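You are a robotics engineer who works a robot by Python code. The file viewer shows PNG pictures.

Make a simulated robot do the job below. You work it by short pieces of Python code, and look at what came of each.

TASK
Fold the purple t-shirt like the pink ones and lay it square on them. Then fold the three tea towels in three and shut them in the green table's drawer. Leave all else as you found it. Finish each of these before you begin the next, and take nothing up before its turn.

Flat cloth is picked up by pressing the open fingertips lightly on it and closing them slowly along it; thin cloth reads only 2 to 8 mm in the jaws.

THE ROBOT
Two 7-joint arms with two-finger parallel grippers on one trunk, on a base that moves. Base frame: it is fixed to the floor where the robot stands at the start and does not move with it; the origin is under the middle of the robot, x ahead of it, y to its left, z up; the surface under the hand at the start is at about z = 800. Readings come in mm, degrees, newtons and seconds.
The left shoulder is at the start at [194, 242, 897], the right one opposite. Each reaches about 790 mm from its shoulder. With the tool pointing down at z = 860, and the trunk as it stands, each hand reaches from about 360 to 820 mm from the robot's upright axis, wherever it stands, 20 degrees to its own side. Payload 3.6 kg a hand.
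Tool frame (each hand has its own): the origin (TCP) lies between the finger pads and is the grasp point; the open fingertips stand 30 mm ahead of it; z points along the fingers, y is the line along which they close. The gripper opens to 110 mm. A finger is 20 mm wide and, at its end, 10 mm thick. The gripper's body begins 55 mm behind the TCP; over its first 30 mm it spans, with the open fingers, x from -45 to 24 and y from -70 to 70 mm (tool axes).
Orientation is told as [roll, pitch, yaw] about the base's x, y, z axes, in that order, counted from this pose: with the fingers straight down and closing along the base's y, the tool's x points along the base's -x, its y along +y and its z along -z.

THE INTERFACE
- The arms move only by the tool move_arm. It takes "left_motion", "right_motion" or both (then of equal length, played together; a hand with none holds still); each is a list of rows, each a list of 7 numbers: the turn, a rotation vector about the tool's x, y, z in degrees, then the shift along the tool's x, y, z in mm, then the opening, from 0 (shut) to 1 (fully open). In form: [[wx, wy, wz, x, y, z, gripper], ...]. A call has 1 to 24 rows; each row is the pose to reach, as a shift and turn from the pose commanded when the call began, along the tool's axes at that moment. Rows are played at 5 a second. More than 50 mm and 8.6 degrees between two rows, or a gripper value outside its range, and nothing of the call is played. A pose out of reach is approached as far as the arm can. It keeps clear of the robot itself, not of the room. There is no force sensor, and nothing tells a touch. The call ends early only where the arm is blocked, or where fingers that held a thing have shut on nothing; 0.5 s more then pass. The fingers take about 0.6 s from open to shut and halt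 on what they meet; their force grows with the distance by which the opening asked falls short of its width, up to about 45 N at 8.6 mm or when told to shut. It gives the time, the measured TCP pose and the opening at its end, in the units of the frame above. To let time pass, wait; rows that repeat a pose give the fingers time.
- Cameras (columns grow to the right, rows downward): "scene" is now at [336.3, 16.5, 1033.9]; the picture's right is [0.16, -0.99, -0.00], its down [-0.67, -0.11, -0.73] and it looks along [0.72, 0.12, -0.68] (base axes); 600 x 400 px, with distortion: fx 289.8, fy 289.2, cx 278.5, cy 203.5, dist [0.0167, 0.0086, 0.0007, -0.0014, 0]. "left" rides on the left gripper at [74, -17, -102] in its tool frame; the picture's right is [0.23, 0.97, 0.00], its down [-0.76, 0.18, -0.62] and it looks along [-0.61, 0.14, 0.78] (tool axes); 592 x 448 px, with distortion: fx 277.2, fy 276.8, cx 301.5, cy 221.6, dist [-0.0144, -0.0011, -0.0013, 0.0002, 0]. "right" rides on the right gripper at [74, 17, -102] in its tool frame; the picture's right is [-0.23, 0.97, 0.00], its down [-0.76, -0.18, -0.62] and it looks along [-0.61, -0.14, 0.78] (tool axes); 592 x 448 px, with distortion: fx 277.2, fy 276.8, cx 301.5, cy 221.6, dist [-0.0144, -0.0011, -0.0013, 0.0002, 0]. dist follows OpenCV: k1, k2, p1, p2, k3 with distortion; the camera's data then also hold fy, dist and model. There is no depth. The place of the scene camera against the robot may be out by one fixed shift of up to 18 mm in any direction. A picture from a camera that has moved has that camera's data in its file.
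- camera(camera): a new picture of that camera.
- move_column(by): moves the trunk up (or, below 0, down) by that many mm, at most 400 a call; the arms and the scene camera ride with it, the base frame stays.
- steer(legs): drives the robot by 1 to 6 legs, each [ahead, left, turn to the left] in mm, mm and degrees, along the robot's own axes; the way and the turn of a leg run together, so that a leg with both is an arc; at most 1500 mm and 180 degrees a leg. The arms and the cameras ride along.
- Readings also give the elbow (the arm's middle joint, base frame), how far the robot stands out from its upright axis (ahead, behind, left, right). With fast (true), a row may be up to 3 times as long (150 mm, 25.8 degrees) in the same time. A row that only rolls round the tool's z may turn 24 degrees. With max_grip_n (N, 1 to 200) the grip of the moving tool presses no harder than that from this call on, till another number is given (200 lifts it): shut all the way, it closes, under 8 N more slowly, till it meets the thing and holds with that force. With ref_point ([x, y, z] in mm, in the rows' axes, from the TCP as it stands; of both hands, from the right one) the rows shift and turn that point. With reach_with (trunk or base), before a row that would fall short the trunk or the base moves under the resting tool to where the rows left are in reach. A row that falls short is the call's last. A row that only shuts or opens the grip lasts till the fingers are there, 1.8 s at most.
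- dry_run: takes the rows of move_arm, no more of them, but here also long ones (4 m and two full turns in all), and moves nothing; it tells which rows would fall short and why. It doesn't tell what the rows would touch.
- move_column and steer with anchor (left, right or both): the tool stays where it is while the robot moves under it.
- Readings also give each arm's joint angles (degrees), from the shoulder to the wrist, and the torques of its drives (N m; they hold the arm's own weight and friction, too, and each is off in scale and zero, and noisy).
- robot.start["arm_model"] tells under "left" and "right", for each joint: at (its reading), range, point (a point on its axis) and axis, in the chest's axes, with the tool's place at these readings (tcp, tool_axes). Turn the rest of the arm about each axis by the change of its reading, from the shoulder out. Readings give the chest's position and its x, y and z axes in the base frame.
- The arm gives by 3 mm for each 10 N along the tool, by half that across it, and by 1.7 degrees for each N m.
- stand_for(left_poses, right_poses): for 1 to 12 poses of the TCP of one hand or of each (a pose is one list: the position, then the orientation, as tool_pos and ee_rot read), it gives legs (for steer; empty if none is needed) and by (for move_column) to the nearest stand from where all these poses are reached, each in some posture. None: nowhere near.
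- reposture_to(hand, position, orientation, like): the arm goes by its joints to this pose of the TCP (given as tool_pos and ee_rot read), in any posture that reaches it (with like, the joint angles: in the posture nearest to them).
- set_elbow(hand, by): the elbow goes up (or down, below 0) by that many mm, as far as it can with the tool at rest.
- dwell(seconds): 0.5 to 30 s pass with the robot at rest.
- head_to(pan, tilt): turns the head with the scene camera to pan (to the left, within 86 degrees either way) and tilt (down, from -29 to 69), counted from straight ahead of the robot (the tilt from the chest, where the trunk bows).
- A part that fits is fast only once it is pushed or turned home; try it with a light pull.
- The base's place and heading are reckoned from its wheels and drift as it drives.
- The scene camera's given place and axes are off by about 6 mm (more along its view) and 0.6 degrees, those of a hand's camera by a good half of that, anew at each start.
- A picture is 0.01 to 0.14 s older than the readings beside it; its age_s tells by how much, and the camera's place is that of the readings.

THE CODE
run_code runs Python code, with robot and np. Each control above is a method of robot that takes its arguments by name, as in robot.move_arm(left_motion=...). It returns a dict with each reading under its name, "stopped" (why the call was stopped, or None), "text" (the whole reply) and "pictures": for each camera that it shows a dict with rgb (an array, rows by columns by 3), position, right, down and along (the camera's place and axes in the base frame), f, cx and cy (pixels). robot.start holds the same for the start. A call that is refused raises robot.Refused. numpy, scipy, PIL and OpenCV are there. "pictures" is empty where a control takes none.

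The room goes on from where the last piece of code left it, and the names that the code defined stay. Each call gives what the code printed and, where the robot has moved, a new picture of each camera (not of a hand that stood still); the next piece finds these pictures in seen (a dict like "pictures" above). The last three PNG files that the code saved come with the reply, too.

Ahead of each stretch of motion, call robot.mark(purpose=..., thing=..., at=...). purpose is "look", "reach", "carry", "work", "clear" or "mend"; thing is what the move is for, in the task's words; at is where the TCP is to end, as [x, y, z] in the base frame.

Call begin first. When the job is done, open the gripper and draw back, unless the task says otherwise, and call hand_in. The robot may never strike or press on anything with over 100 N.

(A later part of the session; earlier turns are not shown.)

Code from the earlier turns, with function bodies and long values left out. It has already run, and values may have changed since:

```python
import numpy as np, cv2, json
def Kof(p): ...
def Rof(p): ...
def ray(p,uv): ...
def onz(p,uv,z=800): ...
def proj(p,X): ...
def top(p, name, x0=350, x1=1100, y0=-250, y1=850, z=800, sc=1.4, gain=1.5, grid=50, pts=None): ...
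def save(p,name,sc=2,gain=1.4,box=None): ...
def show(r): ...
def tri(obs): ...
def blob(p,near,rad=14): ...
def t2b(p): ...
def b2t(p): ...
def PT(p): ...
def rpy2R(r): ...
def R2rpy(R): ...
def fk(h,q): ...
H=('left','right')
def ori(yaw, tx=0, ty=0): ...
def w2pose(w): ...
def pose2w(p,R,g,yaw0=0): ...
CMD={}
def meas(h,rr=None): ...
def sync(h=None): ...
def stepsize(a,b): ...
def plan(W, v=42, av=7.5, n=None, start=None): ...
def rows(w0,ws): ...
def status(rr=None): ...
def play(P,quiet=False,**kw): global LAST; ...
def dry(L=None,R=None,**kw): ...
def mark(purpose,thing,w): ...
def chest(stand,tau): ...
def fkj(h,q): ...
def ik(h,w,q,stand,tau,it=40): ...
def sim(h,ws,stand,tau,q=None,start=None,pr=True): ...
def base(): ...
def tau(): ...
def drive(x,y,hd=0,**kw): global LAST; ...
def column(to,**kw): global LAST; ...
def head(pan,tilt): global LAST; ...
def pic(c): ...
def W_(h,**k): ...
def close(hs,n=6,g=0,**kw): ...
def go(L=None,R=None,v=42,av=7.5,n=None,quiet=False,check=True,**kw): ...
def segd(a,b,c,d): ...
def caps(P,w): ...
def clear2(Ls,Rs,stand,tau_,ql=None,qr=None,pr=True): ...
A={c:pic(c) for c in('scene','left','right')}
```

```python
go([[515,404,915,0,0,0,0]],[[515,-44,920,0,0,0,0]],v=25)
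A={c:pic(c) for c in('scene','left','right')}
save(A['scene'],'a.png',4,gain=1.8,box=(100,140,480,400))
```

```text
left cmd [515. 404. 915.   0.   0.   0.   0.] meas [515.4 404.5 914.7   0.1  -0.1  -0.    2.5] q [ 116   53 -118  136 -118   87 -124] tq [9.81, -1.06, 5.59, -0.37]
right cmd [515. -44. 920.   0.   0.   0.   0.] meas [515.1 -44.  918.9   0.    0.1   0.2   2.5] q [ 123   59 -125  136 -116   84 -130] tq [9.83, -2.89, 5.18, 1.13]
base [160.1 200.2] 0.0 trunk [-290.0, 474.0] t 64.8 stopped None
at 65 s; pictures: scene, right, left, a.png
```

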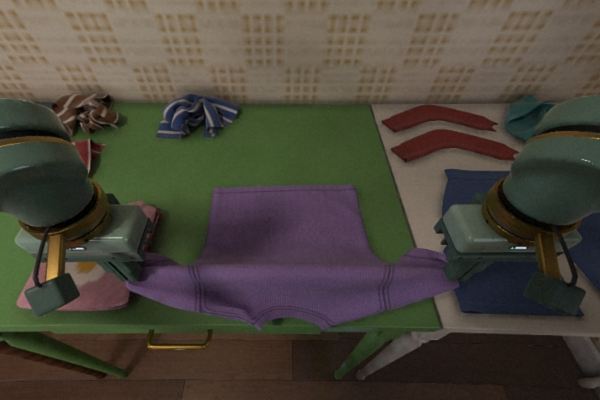

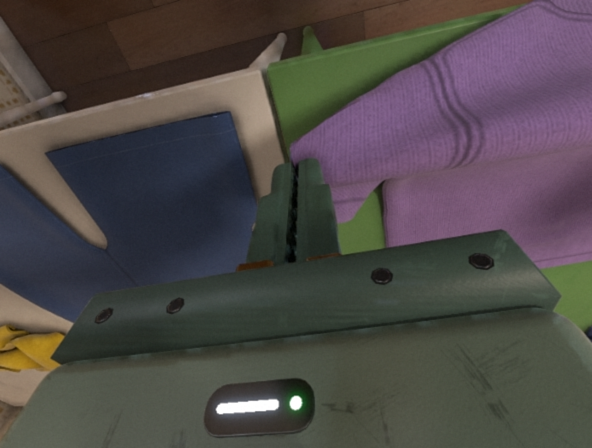

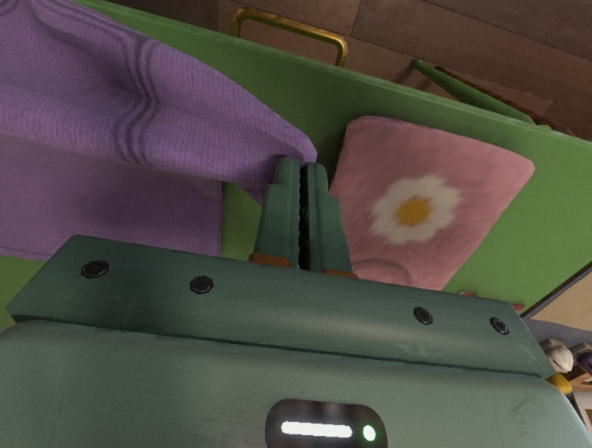

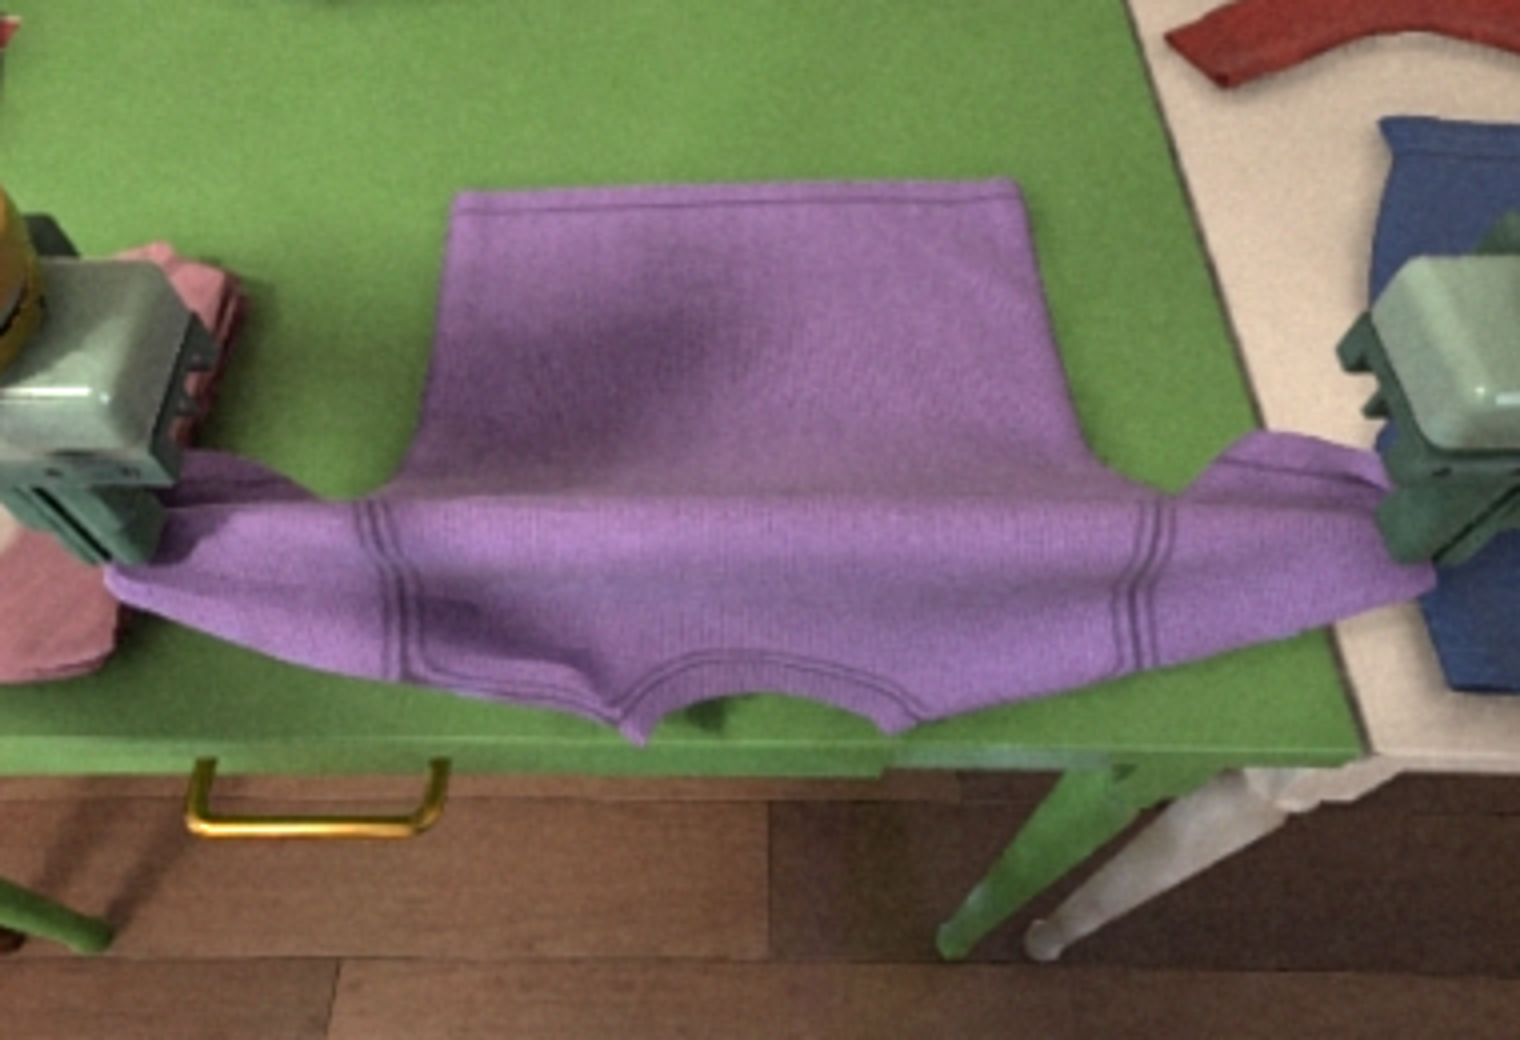

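```python
mark('mend','purple t-shirt',[515,400,835])
go([[512,403,850,0,0,0,0],[515,399,803,0,0,0,0]],[[512,-43,855,0,0,0,0],[515,-41,807,0,0,0,0]],v=22)
A={c:pic(c) for c in('scene','left','right')}
save(A['scene'],'a.png',4,gain=1.8,box=(100,140,480,400))
```

```text
left cmd [515. 399. 803.   0.   0.   0.   0.] meas [515.6 400.2 803.3  -0.   -0.1   0.2   2.5] q [ 100   47 -124  128 -133   76 -116] tq [10.9, 0.91, 5.64, 2.09]
right cmd [515. -41. 807.   0.   0.   0.   0.] meas [514.9 -41.  805.6   0.1   0.1   0.2   2.5] q [ 103   54 -127  129 -132   74 -121] tq [11.53, -0.25, 5.4, 3.12]
base [160.1 200.2] 0.0 trunk [-290.0, 474.0] t 67.0 stopped None
at 68 s; pictures: scene, right, left, a.png
```

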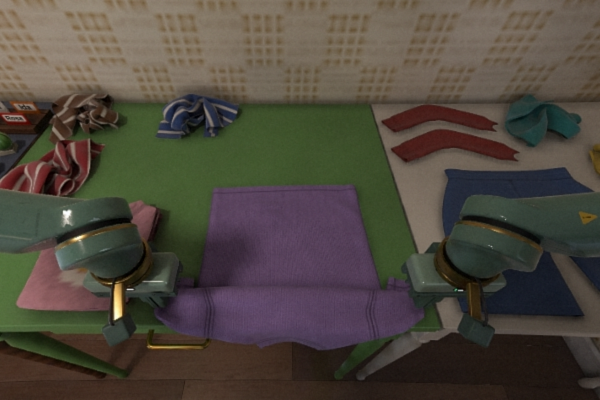

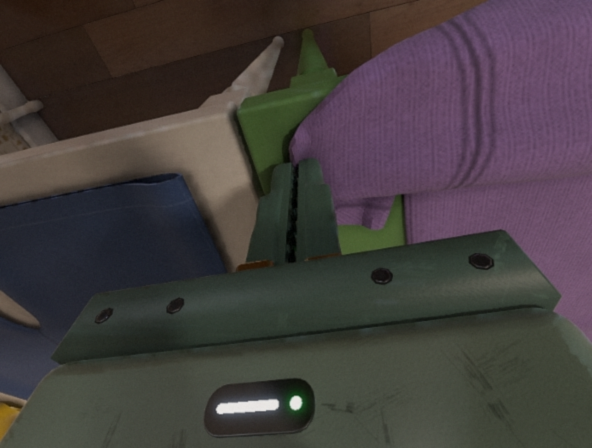

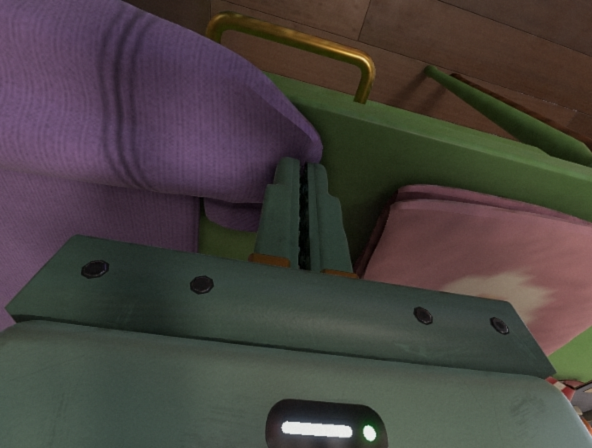

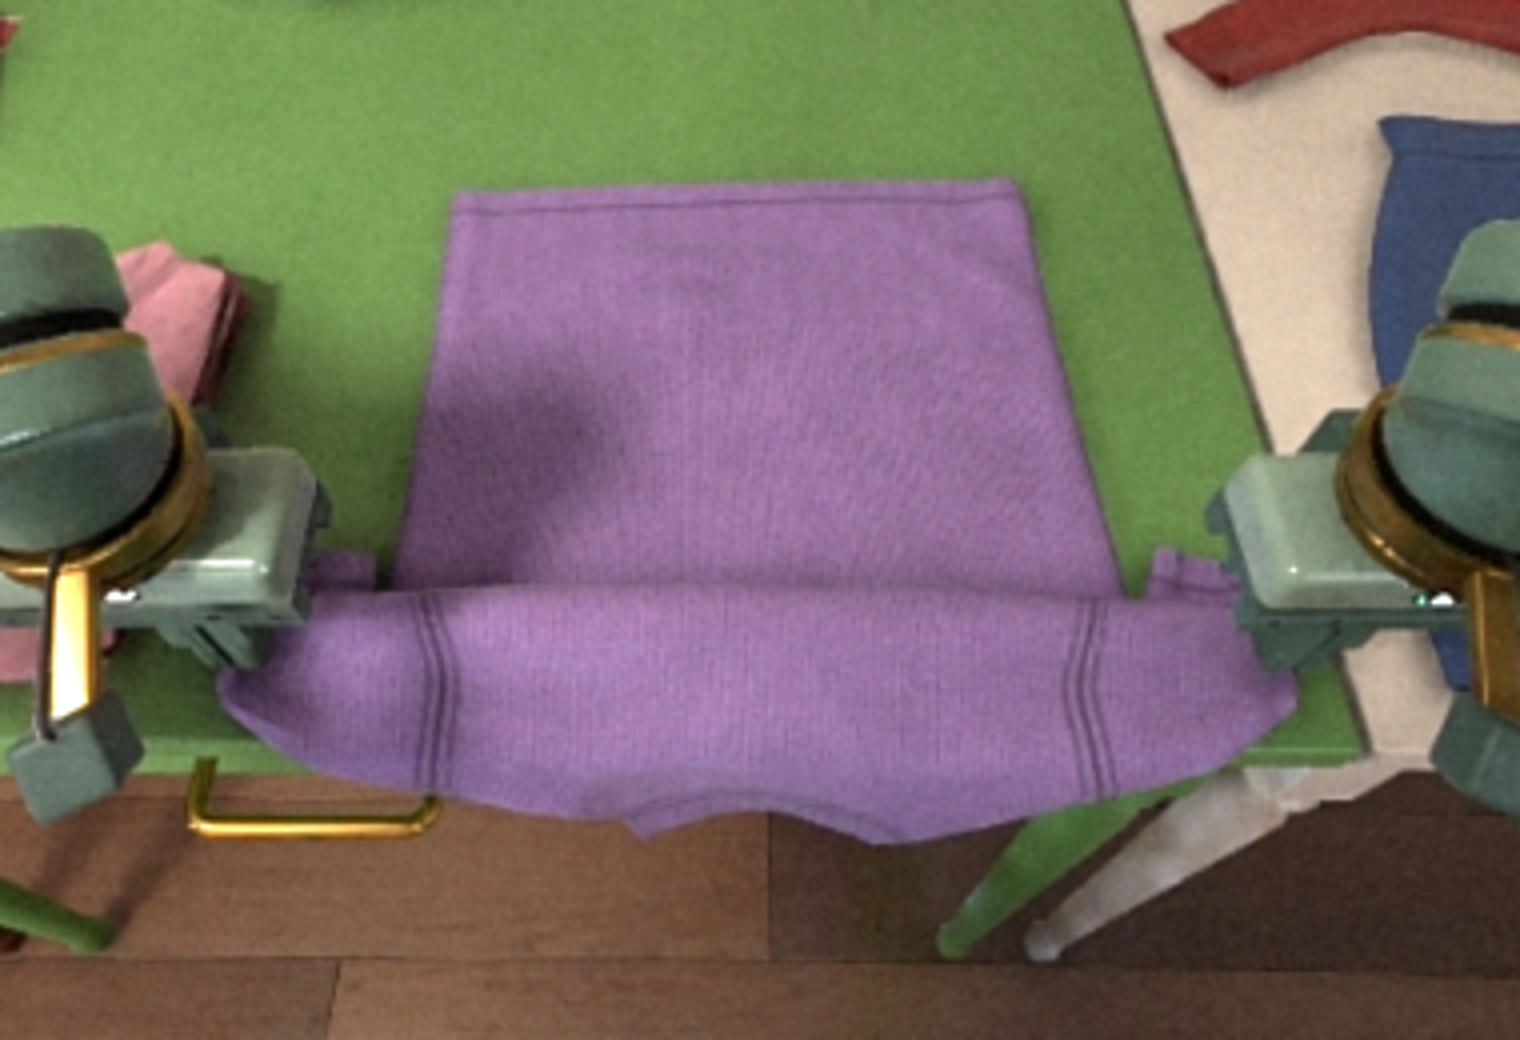

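```python
mark('clear','purple t-shirt',[560,380,930])
go([W_('left',g=26),W_('left',z=850,g=30),[620,360,1035,0,0,0,40]],[W_('right',g=26),W_('right',z=855,g=30),[620,0,1035,0,0,0,40]],v=[20,25,45],n=[2,0,0])
A={c:pic(c) for c in('scene',)}
mark('reach','purple t-shirt',[765,315,830])
column(130)
top(A['scene'],'a.png',x0=380,x1=1000,y0=-120,y1=520,sc=2,z=802,gain=1.7)
```

```text
left cmd [ 620.  360. 1035.    0.    0.    0.   40.] meas [ 620.5  360.2 1034.7    0.1   -0.1   -0.    40.5] q [ 127   38 -110  108 -100   98 -145] tq [12.74, -0.28, 6.72, -2.07]
right cmd [ 620.    0. 1035.    0.    0.    0.   40.] meas [ 619.8   -0.  1034.     0.     0.     0.3   40.5] q [ 128   44 -112  110 -101   99 -149] tq [13.42, -1.94, 6.61, -0.42]
base [160.1 200.2] 0.0 trunk [-290.0, 474.0] t 75.6 stopped None
left cmd [620.5 360.3 875.4   0.1   0.1   0.   40. ] meas [620.5 360.3 875.4   0.1   0.1   0.   40.5] q [ 133   44  -98  123 -106  106 -136] tq [11.13, -1.11, 6.23, -2.59]
right cmd [619.7  -0.7 874.7   0.1  -0.    0.3  40. ] meas [619.7  -0.7 874.7   0.1  -0.    0.3  40.5] q [ 132   51  -98  125 -108  109 -142] tq [11.61, -2.68, 6.01, -0.67]
base [160.1 200.2] 0.0 trunk [-130.0, 634.0] t 78.2 stopped None
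at 78 s; pictures: scene, right, left, a.png
```

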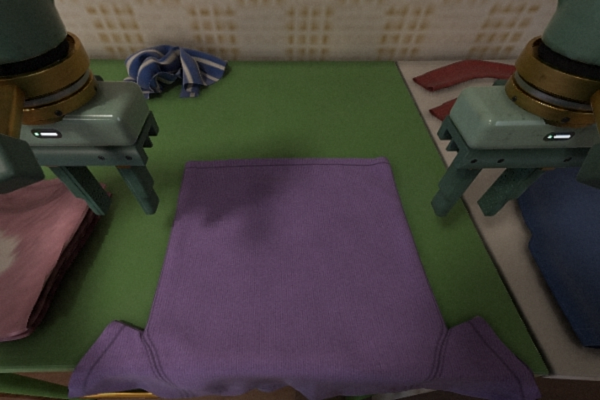

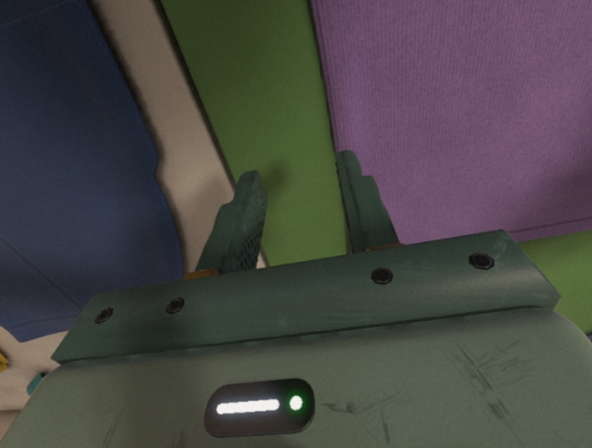

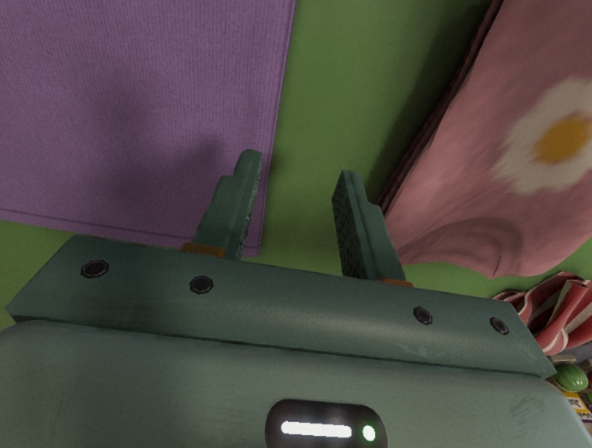

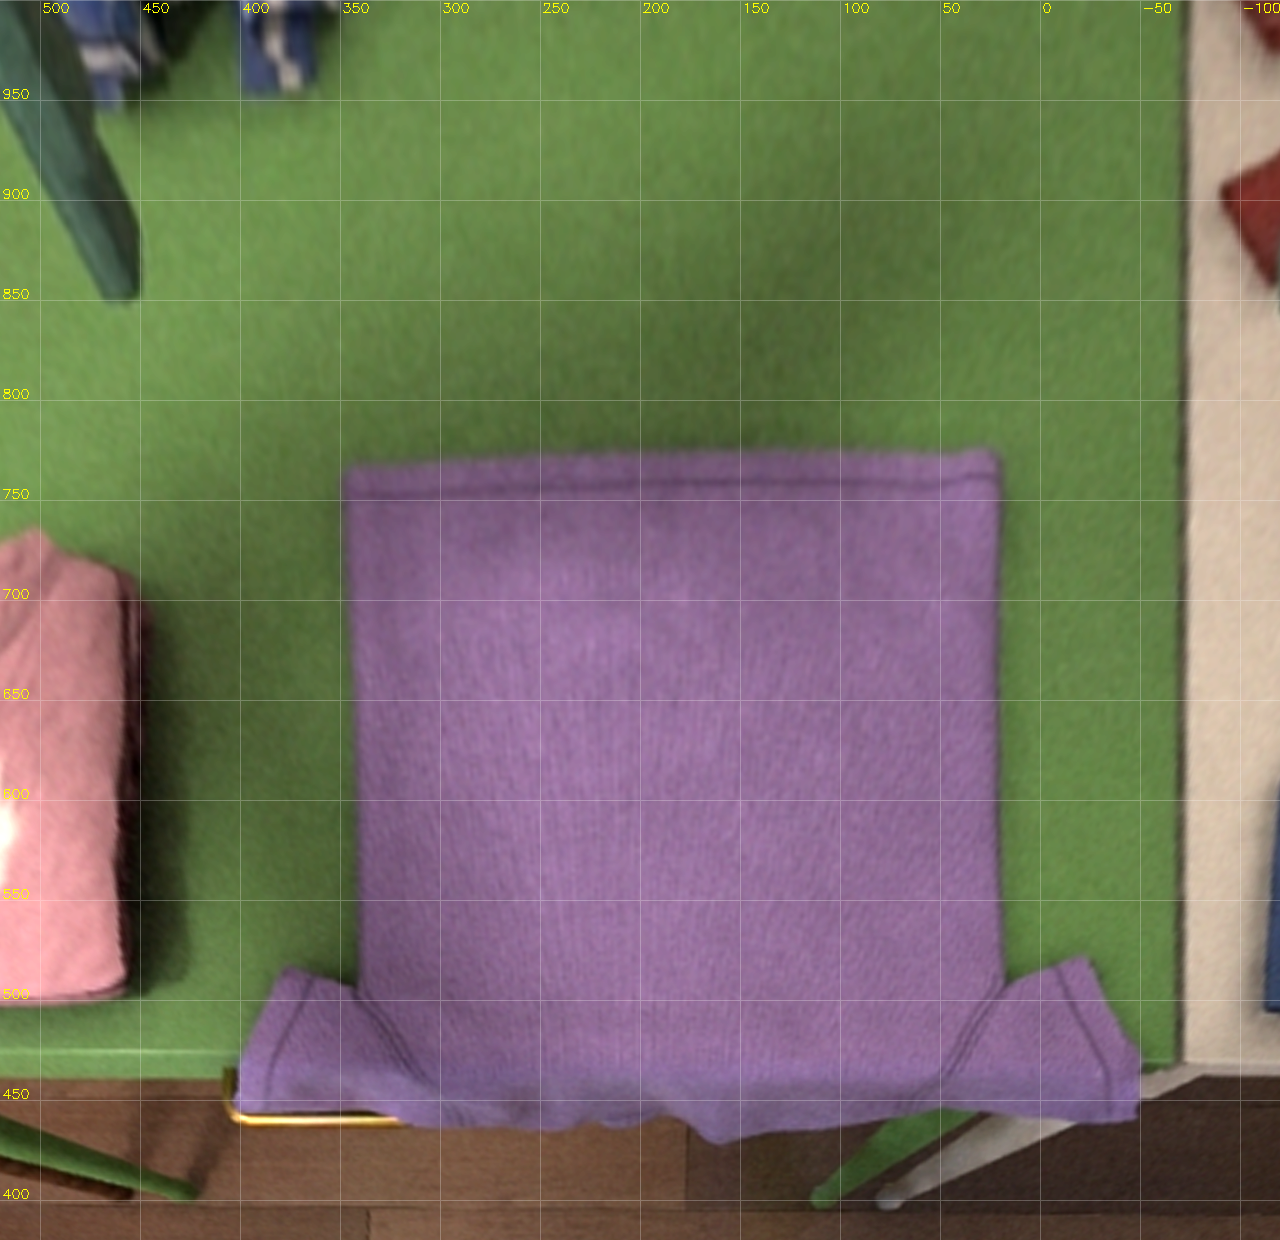

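```python
go([[735,318,830,0,0,0,40],[752,312,794.5,0,0,0,40]],[[742,48,835,0,0,0,40],[759,55,799.5,0,0,0,40]],v=[40,14])
mark('work','purple t-shirt',[885,310,825])
go([[885,310,794,0,0,0,40]],[[885,53,799.5,0,0,0,40]],v=16)
```

```text
left cmd [752.  312.  794.5   0.    0.    0.   40. ] meas [751.1 311.6 795.3  -0.   -0.1   0.4  40.5] q [ 121   26 -104   90 -110   97 -148] tq [13.96, 0.04, 5.66, -1.14]
right cmd [759.   55.  799.5   0.    0.    0.   40. ] meas [759.2  54.6 801.5  -0.    0.2  -0.2  40.3] q [ 120   30 -103   90 -112  100 -152] tq [13.78, -0.87, 5.51, 1.01]
base [160.1 200.2] 0.0 trunk [-130.0, 634.0] t 80.1 stopped None
NOT MOVED: left hand would fall short: row 8, 9 (row 8: joint 7 at its end (1 is at the shoulder); short by 12.0 mm and 0.0 degrees; another posture of the arm reaches the last pose; with reach_with the robot looks for a place from which the rows are in reach)
right hand would fall short: row 8, 9 (row 8: joint 7 at its end (1 is at the shoulder); short by 14.0 mm and 0.0 degrees; another posture of the arm reaches the last pose; with reach_with the robot looks for a place from which the rows are in reach)
{'left': array([[766.8, 311.8, 794.4,   0. ,   0. ,   0. ,  40. ],
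       [781.6, 311.6, 794.4,   0. ,   0. ,   0. ,  40. ],
       [796.3, 311.3, 794.3,   0. ,   0. ,   0. ,  40. ],
       [811.1, 311.1, 794.3,   0. ,   0. ,   0. ,  40. ],
       [825.9, 310.9, 794.2,   0. ,   0. ,   0. ,  40. ],
       [840.7, 310.7, 794.2,   0. ,   0. ,   0. ,  40. ],
       [855.4, 310.4, 794.1,   0. ,   0. ,   0. ,  40. ],
       [870.2, 310.2, 794.1,   0. ,   0. ,   0. ,  40. ],
       [885. , 310. , 794. ,   0. ,   0. ,   0. ,  40. ]]), 'right': array([[773. ,  54.8, 799.5,   0. ,   0. ,   0. ,  40. ],
       [787. ,  54.6, 799.5,   0. ,   0. ,   0. ,  40. ],
       [801. ,  54.3, 799.5,   0. ,   0. ,   0. ,  40. ],
       [815. ,  54.1, 799.5,   0. ,   0. ,   0. ,  40. ],
       [829. ,  53.9, 799.5,   0. ,   0. ,   0. ,  40. ],
       [843. ,  53.7, 799.5,   0. ,   0. ,   0. ,  40. ],
       [857. ,  53.4, 799.5,   0. ,   0. ,   0. ,  40. ],
       [871. ,  53.2, 799.5,   0. ,   0. ,   0. ,  40. ],
       [885. ,  53. , 799.5,   0. ,   0. ,   0. ,  40. ]])}
Traceback (most recent call last):
  File "code39", line 4, in <module>
    go([[885,310,794,0,0,0,40]],[[885,53,799.5,0,0,0,40]],v=16)
    ~~^^^^^^^^^^^^^^^^^^^^^^^^^^^^^^^^^^^^^^^^^^^^^^^^^^^^^^^^^
  File "code23", line 9, in go
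    print('NOT MOVED:',rr['text']); print({h:P[h][ii] for h in P}); raise RuntimeError('dry')
                                                                    ^^^^^^^^^^^^^^^^^^^^^^^^^
RuntimeError: dry
at 80 s; pictures: scene, right, left
```

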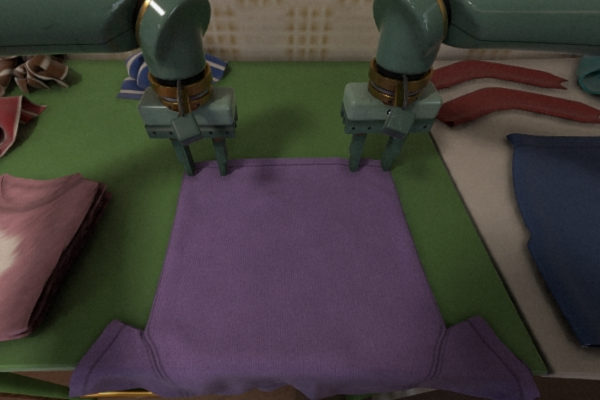

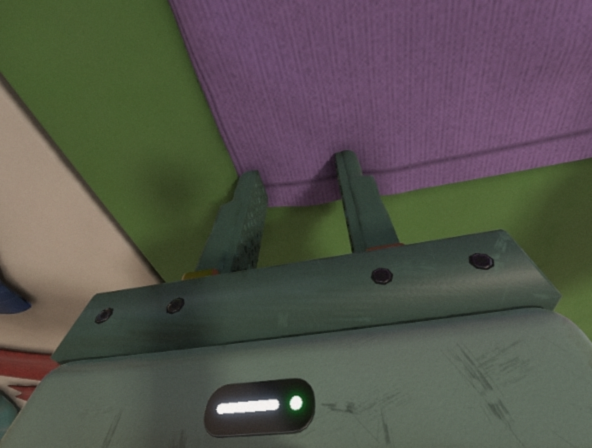

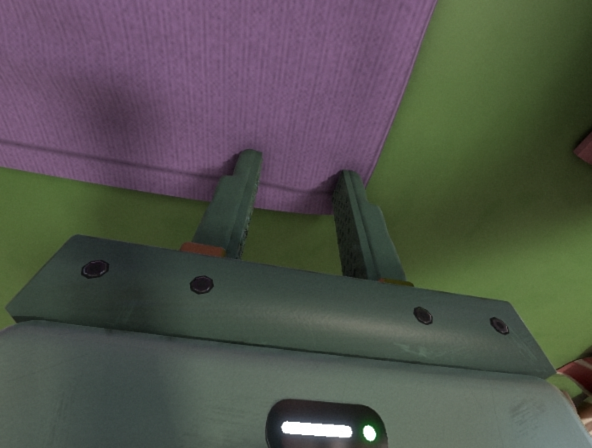

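```python
go([[885,310,795.3,0,14,0,40]],[[885,53,800.8,0,14,0,40]],v=16)
A={c:pic(c) for c in('scene',)}
top(A['scene'],'a.png',x0=380,x1=1000,y0=-120,y1=520,sc=2,z=802,gain=1.7)
```

```text
left cmd [885.  310.  795.3   0.   14.    0.   40. ] meas [883.6 309.2 796.7  -0.1  13.5   0.4  40.5] q [ 118   15 -104   62 -113   88 -158] tq [14.94, 1.28, 4.71, -0.97]
right cmd [885.   53.  800.8   0.   14.    0.   40. ] meas [883.9  52.7 803.6  -0.1  13.7  -0.   40.5] q [ 118   20 -102   65 -115   89 -160] tq [15.45, -0.11, 4.27, 0.63]
base [160.1 200.2] 0.0 trunk [-130.0, 634.0] t 82.0 stopped None
at 82 s; pictures: scene, right, left, a.png
```

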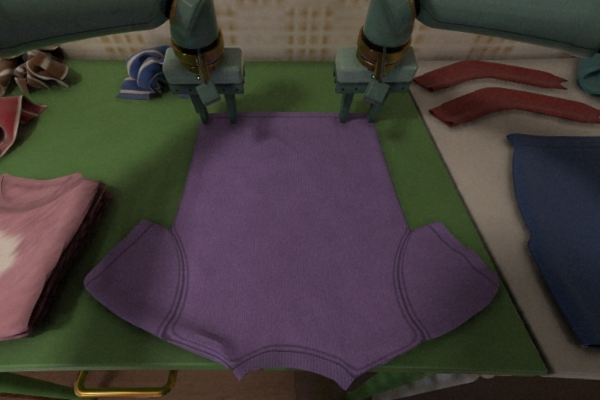

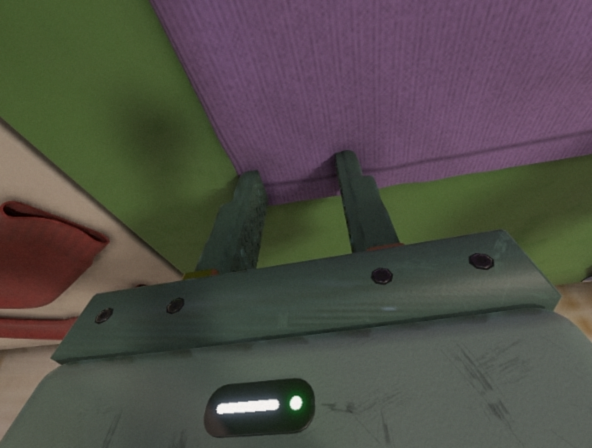

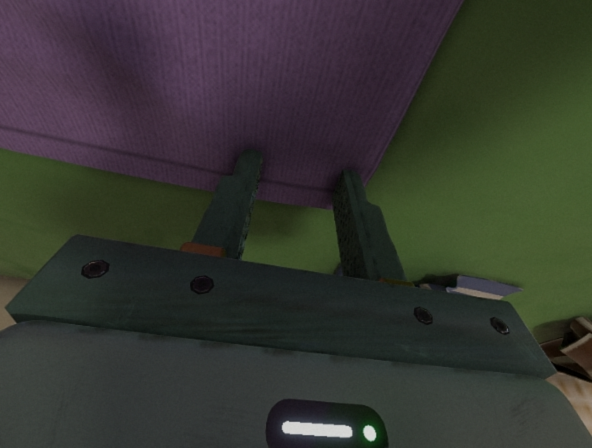

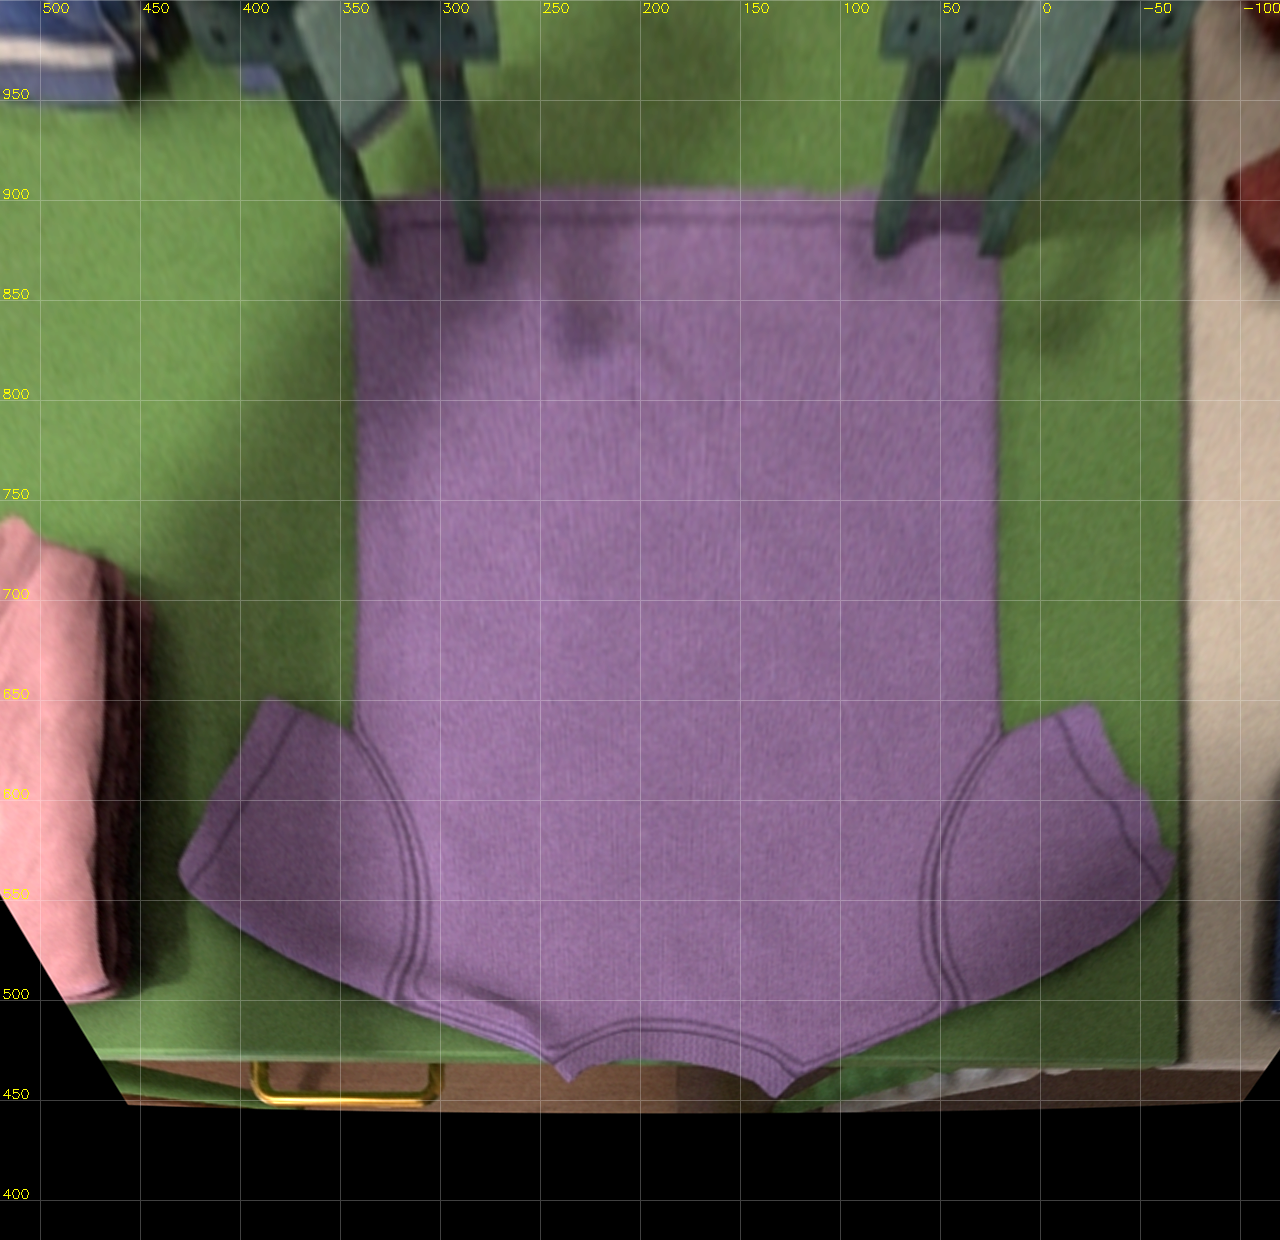

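```python
mark('reach','purple t-shirt',[593,407,830])
L=[W_('left',z=825),[740,385,880,-10,5,0,30],[594,406,835,-25,0,0,24]]
R=[W_('right',z=830),[880,170,860,0,24,0,30],[880,332,832,0,30,0,24]]
go(L,R,v=[25,45,35])
A={c:pic(c) for c in('scene','left','right')}
top(A['left'],'a.png',x0=500,x1=700,y0=300,y1=500,sc=5,z=799,grid=20,gain=2)
top(A['right'],'b.png',x0=780,x1=980,y0=220,y1=420,sc=5,z=803,grid=20,gain=2)
```

```text
NOT MOVED: right hand would fall short: row 12 (row 12: joint 2 at its end (1 is at the shoulder); short by 9.0 mm and 0.0 degrees; no clear posture reaches the last pose from here; it does with the base 100.0 mm ahead and 0.0 to the left; it does with the tool turned by [-6.0, -29.0, 0.0] degrees about the base axes; with reach_with the robot looks for a place from which the rows are in reach)
{'left': array([[885. , 310. , 810.9,   0. ,  14. ,   0. ,  40. ],
       [885. , 310. , 825. ,   0. ,  14. ,   0. ,  40. ],
       [874.6, 316.8, 839. ,  -0.7,  13.3,   0. ,  39.2],
       [847.9, 333.2, 853.7,  -2.4,  11.4,   0. ,  37.2],
       [812. , 353.9, 866.8,  -4.8,   9.1,   0. ,  34.6],
       [773.7, 373. , 876.3,  -7.4,   6.8,   0. ,  32. ],
       [740. , 385. , 880. , -10. ,   5. ,   0. ,  30. ],
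       [710.9, 391.4, 878.4, -12.5,   3.8,   0. ,  28.5],
       [681.7, 397.1, 873.3, -15.3,   2.6,   0. ,  27.2],
       [652.5, 401.8, 864.5, -18.4,   1.6,   0. ,  26. ],
       [623.3, 404.9, 851.8, -21.6,   0.7,   0. ,  24.9],
       [594. , 406. , 835. , -25. ,   0. ,   0. ,  24. ]]), 'right': array([[885. ,  53. , 817.4,   0. ,  14. ,   0. ,  40. ],
       [885. ,  53. , 830. ,   0. ,  14. ,   0. ,  40. ],
       [884.5,  60.8, 838.9,   0. ,  14.8,   0. ,  39.2],
       [883.2,  81.1, 847.1,   0. ,  16.8,   0. ,  37.2],
       [881.8, 109.3, 853.8,   0. ,  19.4,   0. ,  34.6],
       [880.5, 140.4, 858.3,   0. ,  22. ,   0. ,  32. ],
       [880. , 170. , 860. ,   0. ,  24. ,   0. ,  30. ],
       [880. , 198.3, 858.9,   0. ,  25.5,   0. ,  28.5],
       [880. , 228.9, 855.6,   0. ,  26.8,   0. ,  27.2],
       [880. , 261.5, 850.1,   0. ,  28. ,   0. ,  26. ],
       [880. , 295.9, 842.2,   0. ,  29.1,   0. ,  24.9],
       [880. , 332. , 832. ,   0. ,  30. ,   0. ,  24. ]])}
Traceback (most recent call last):
  File "code41", line 5, in <module>
    go(L,R,v=[25,45,35])
    ~~^^^^^^^^^^^^^^^^^^
  File "code23", line 9, in go
    print('NOT MOVED:',rr['text']); print({h:P[h][ii] for h in P}); raise RuntimeError('dry')
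                                                                    ^^^^^^^^^^^^^^^^^^^^^^^^^
RuntimeError: dry
at 82 s; pictures: scene
```

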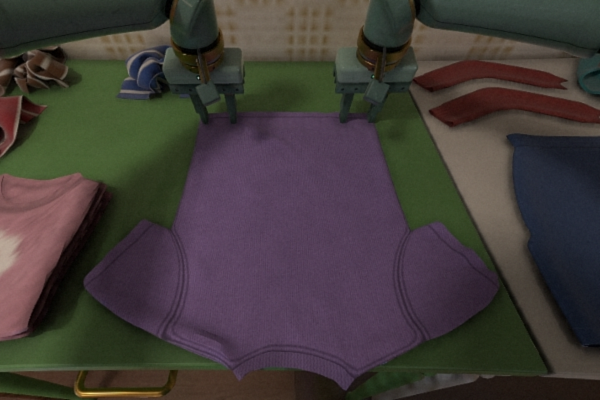

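```python
go([W_('left',z=830),[800,310,880,-4,8,0,34]],[W_('right',z=835),[880,100,860,0,20,0,34]],v=[25,45],quiet=True)
drive(160,275)
L=[[700,400,872,-14,3,0,28],[594,406,835,-25,0,0,24]]
R=[[878,260,855,0,24,0,28],[878,332,832,0,26,0,24]]
go(L,R,v=[45,35])
A={c:pic(c) for c in('scene','left','right')}
top(A['left'],'a.png',x0=500,x1=700,y0=300,y1=500,sc=5,z=799,grid=20,gain=2)
top(A['right'],'b.png',x0=780,x1=980,y0=220,y1=420,sc=5,z=803,grid=20,gain=2)
top(A['scene'],'c.png',x0=420,x1=1000,y0=-120,y1=520,sc=1.6,z=802,gain=1.7)
```

```text
left cmd [799.8 386.1 878.7  -3.9   7.9   0.2  34. ] meas [799.8 386.1 878.7  -3.9   7.9   0.2  34.4] q [ 130   23 -104   82 -108  100 -158] tq [16.11, 0.94, 7.05, -2.21]
right cmd [880.4 176.  859.   -0.   19.8  -0.1  34. ] meas [880.4 176.  859.   -0.   19.8  -0.1  34.4] q [ 123   17 -102   70 -118   90 -152] tq [18.87, -0.13, 6.48, -0.15]
base [159.5 272.1] 0.1 trunk [-127.0, 636.0] t 85.2 stopped None
left cmd [594. 406. 835. -25.   0.   0.  24.] meas [593.8 406.3 835.1 -25.1   0.    0.   23.4] q [ 130   39 -101  129 -107   98 -148] tq [10.94, -0.42, 6.32, -1.67]
right cmd [878. 332. 832.   0.  26.   0.  24.] meas [877.8 332.3 832.2  -0.3  25.8   0.1  25.3] q [ 119   -8 -102   52 -122   86 -141] tq [18.57, 1.08, 5.11, -0.01]
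base [159.5 272.1] 0.1 trunk [-127.0, 636.0] t 87.1 stopped None
at 87 s; pictures: scene, right, left, a.png, b.png, c.png
```

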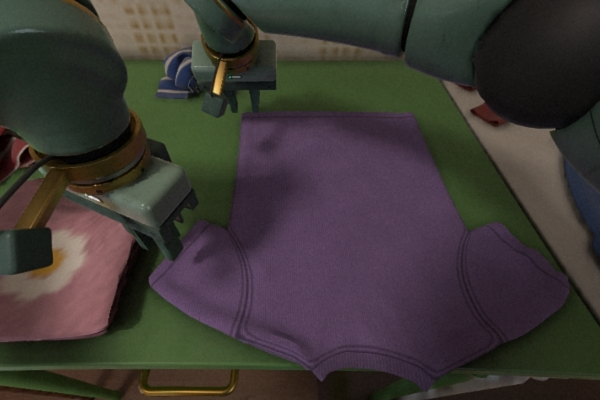

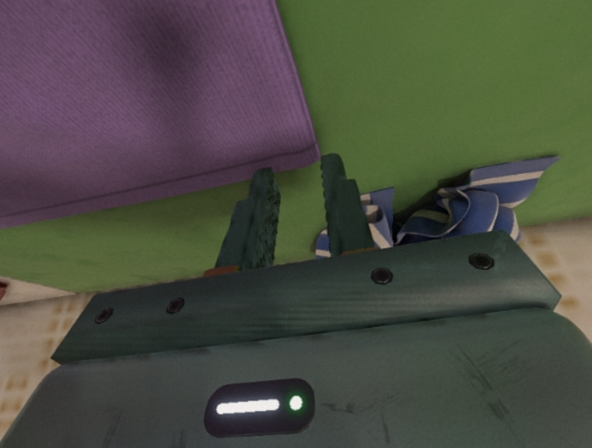

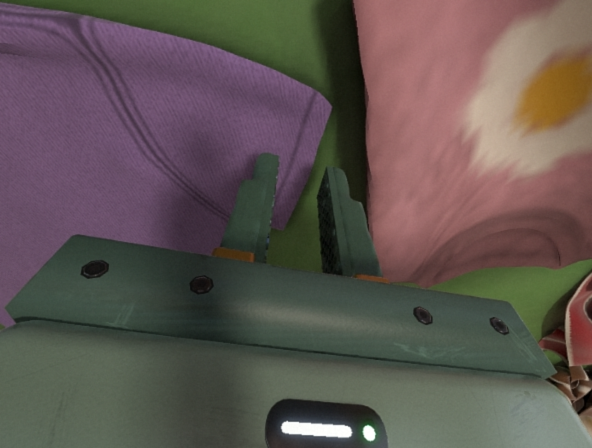

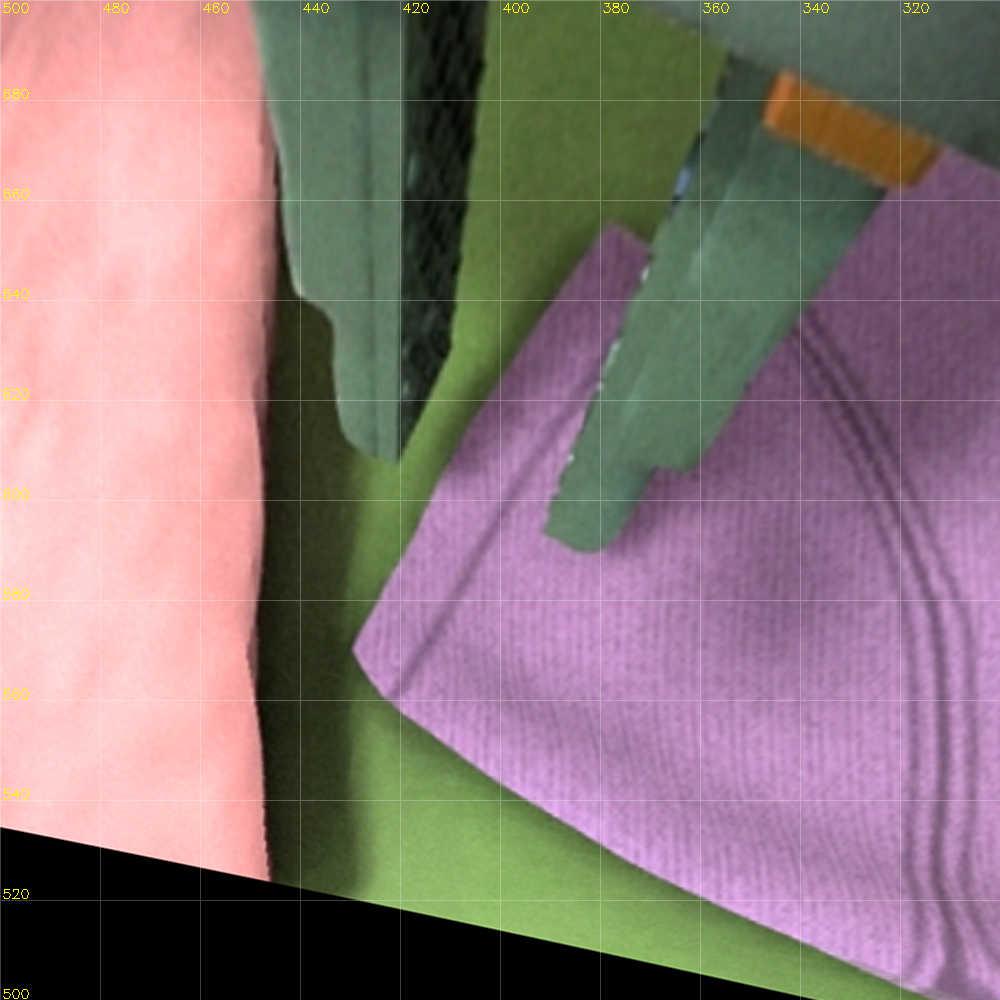

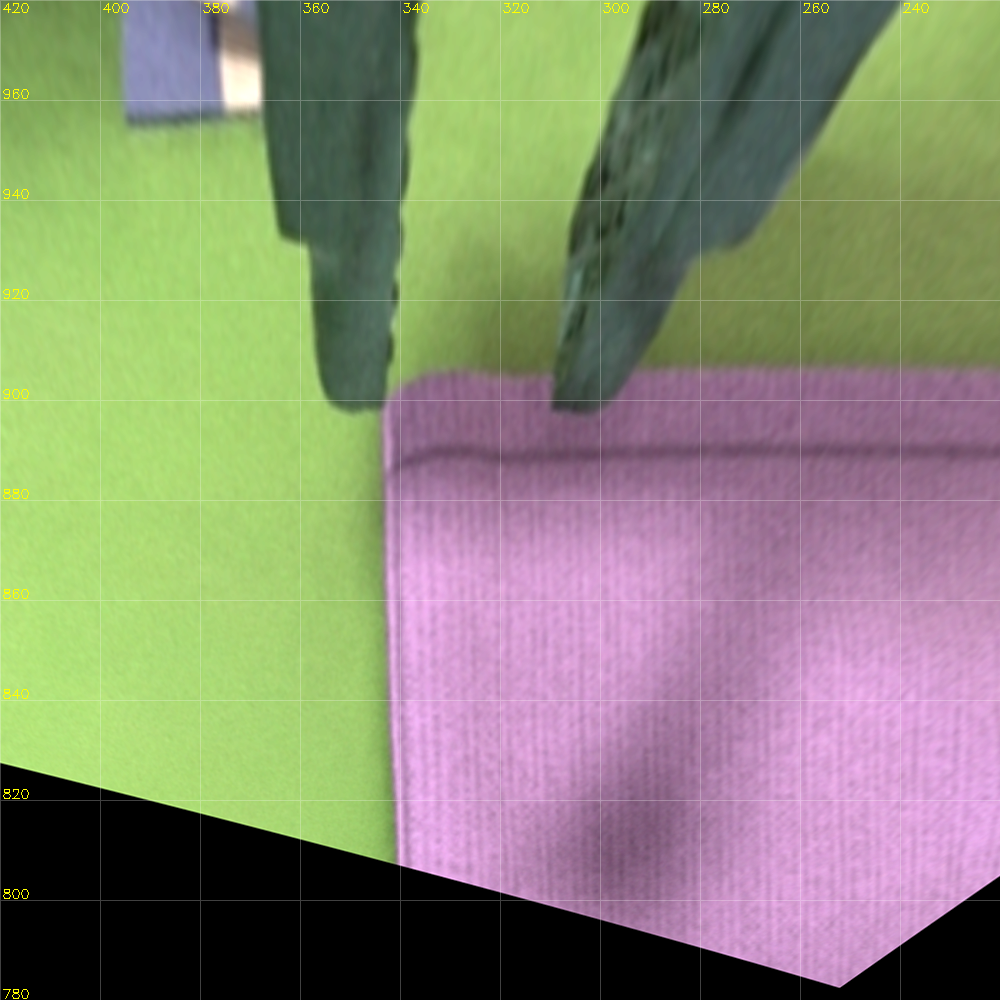

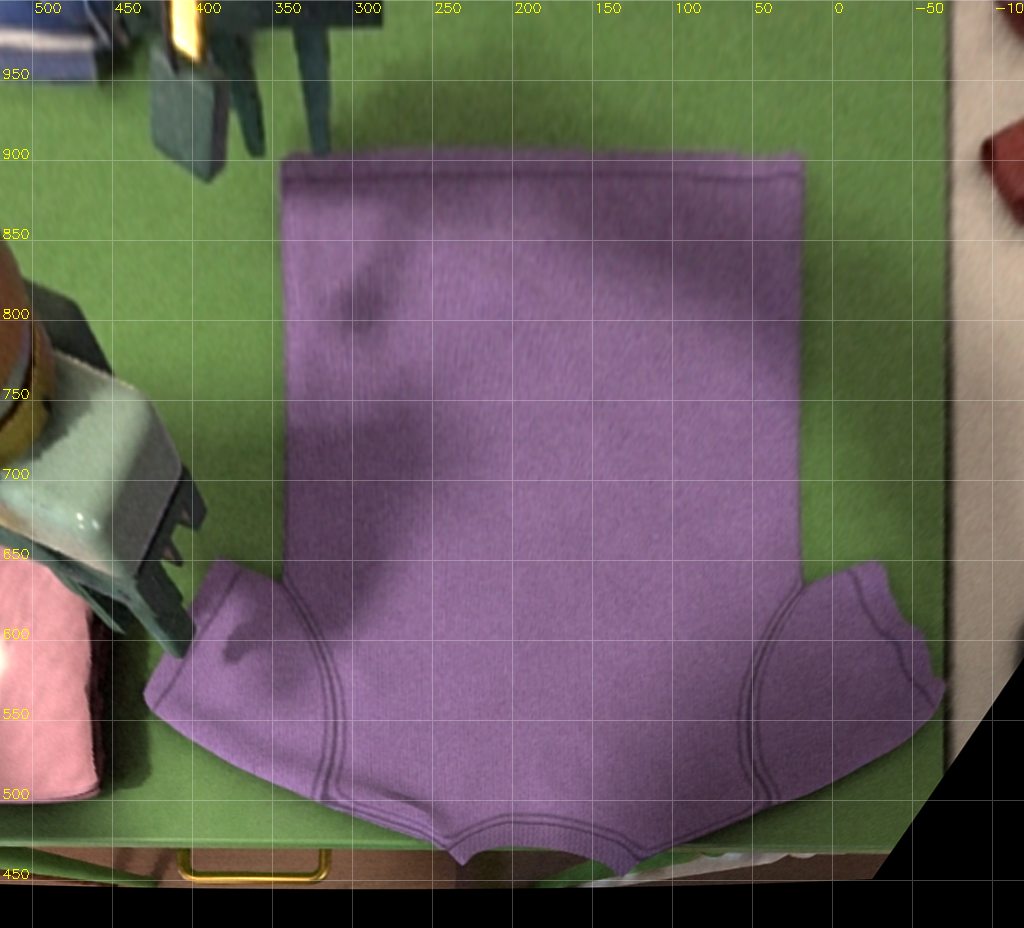

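```python
go([[592,405,812,-28,0,0,26],[592,405,795,-28,0,0,26]],[[885,333,818,0,26,0,26],[885,333,802.5,0,26,0,26]],v=[20,10])
mark('work','purple t-shirt',CMD['left'])
close(H,n=4)
```

```text
left cmd [592. 405. 795. -28.   0.   0.  26.] meas [591.6 405.3 797.  -28.2  -0.1  -0.3  25.6] q [ 126   39 -105  130 -112   94 -148] tq [10.46, 0.43, 5.05, -0.51]
right cmd [885.  333.  802.5   0.   26.    0.   26. ] meas [885.3 333.  805.5  -0.2  26.1   0.   25.3] q [ 116   -9 -104   49 -123   82 -141] tq [15.71, 0.36, 3.7, 0.79]
base [159.5 272.1] 0.1 trunk [-127.0, 636.0] t 88.7 stopped None
left cmd [592. 405. 795. -28.   0.   0.   0.] meas [591.3 405.2 797.2 -28.3  -0.1  -0.2   2.9] q [ 126   39 -105  130 -112   94 -148] tq [9.87, -0.62, 4.73, -1.06]
right cmd [885.  333.  802.5   0.   26.    0.    0. ] meas [884.6 332.6 805.3  -0.2  26.4   0.    2.3] q [ 116   -9 -104   50 -123   82 -141] tq [15.65, -0.44, 4.05, 0.42]
base [159.5 272.1] 0.1 trunk [-127.0, 636.0] t 90.7 stopped None
at 91 s; pictures: scene, right, left
```

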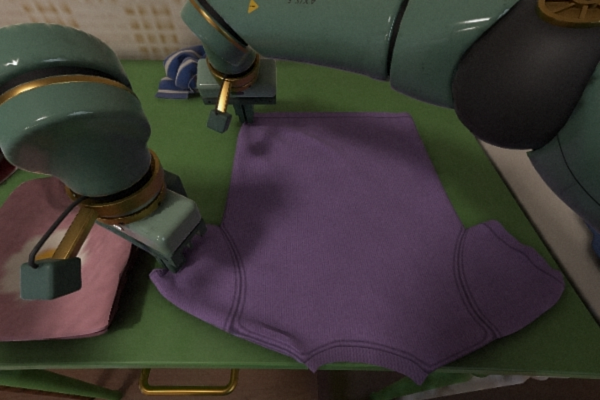

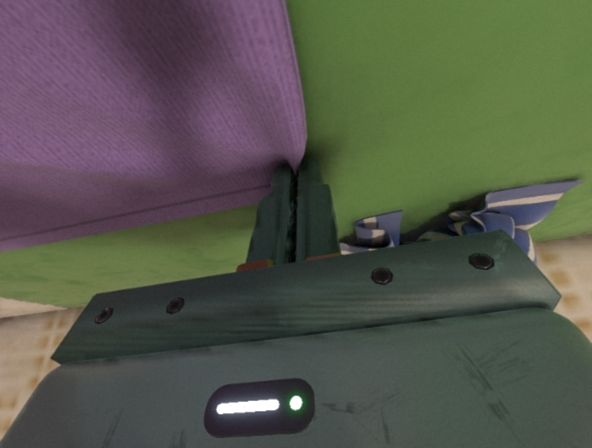

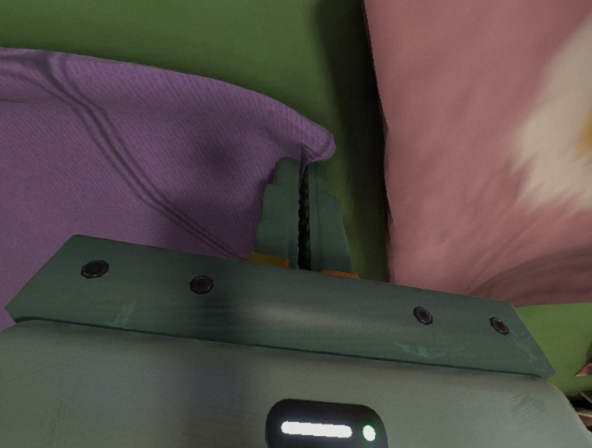

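```python
def purple(p,x0,x1,y0,y1,z=802):
    xs=np.arange(x0,x1+1.);ys=np.arange(y0,y1+1.)
    X,Y=np.meshgrid(xs,ys,indexing='ij')
    uv=proj(p,np.c_[X.ravel(),Y.ravel(),np.full(X.size,z)]).astype(np.float32)
    im=cv2.remap(np.asarray(p['rgb']).astype(np.uint8),uv[:,0].reshape(X.shape),uv[:,1].reshape(X.shape),cv2.INTER_LINEAR).astype(float)
    m=(im[...,2]>im[...,1]*1.08)&(im[...,0]>im[...,1]*1.05)&(im[...,2]>im[...,0]*0.9)
    return xs,ys,m
def spans(p,xl,y0=-80,y1=440,z=802):
    xs,ys,m=purple(p,min(xl),max(xl),y0,y1,z)
    for x in xl:
        k=m[int(x-min(xl))]; k=np.convolve(k,np.ones(5),'same')>=3
        if k.any(): print(x,ys[k].min(),ys[k].max(),'w',ys[k].max()-ys[k].min(),'c',(ys[k].max()+ys[k].min())/2)
p=PT(seen['scene']);spans(p,[460,475,490,510,660,700,780,860,890])
```

```text
460 132.0 140.0 w 8.0 c 136.0
475 104.0 249.0 w 145.0 c 176.5
490 66.0 290.0 w 224.0 c 178.0
510 14.0 342.0 w 328.0 c 178.0
660 24.0 351.0 w 327.0 c 187.5
700 25.0 349.0 w 324.0 c 187.0
780 26.0 347.0 w 321.0 c 186.5
860 -79.0 343.0 w 422.0 c 132.0
890 25.0 323.0 w 298.0 c 174.0
at 91 s; pictures: none, as the robot has not moved
```

```python
mark('work','purple t-shirt',[592,157,840])
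L=[[592,338,860,-14,0,0,0],[592,266,915,0,0,4,0],[592,213,872,14,0,8,0],[592,157,811,26,0,12,0]]
R=[[885,328,814,0,26,4,0],[885,268,853,0,24,18,0],[885,235,822,0,22,28,0],[885,230,814,0,22,30,0]]
go(L,R,v=22)
A={c:pic(c) for c in('scene','left','right')}
top(A['scene'],'c.png',x0=420,x1=1000,y0=-120,y1=520,sc=1.8,z=804,gain=1.7)
```

```text
left cmd [592. 157. 811.  26.   0.  12.   0.] meas [591.7 157.1 810.5  25.8  -0.1  11.9   2.7] q [ 126  -17 -102   81 -105  108  -95] tq [12.03, 3.61, 7.1, -2.34]
right cmd [885. 230. 814.   0.  22.  30.   0.] meas [884.9 230.3 814.6  -0.2  21.9  29.7   2.1] q [ 105   26  -84   76 -110   65 -148] tq [18.63, -0.82, 7.24, 1.83]
base [159.5 272.1] 0.1 trunk [-127.0, 636.0] t 94.9 stopped None
at 95 s; pictures: scene, right, left, c.png
```

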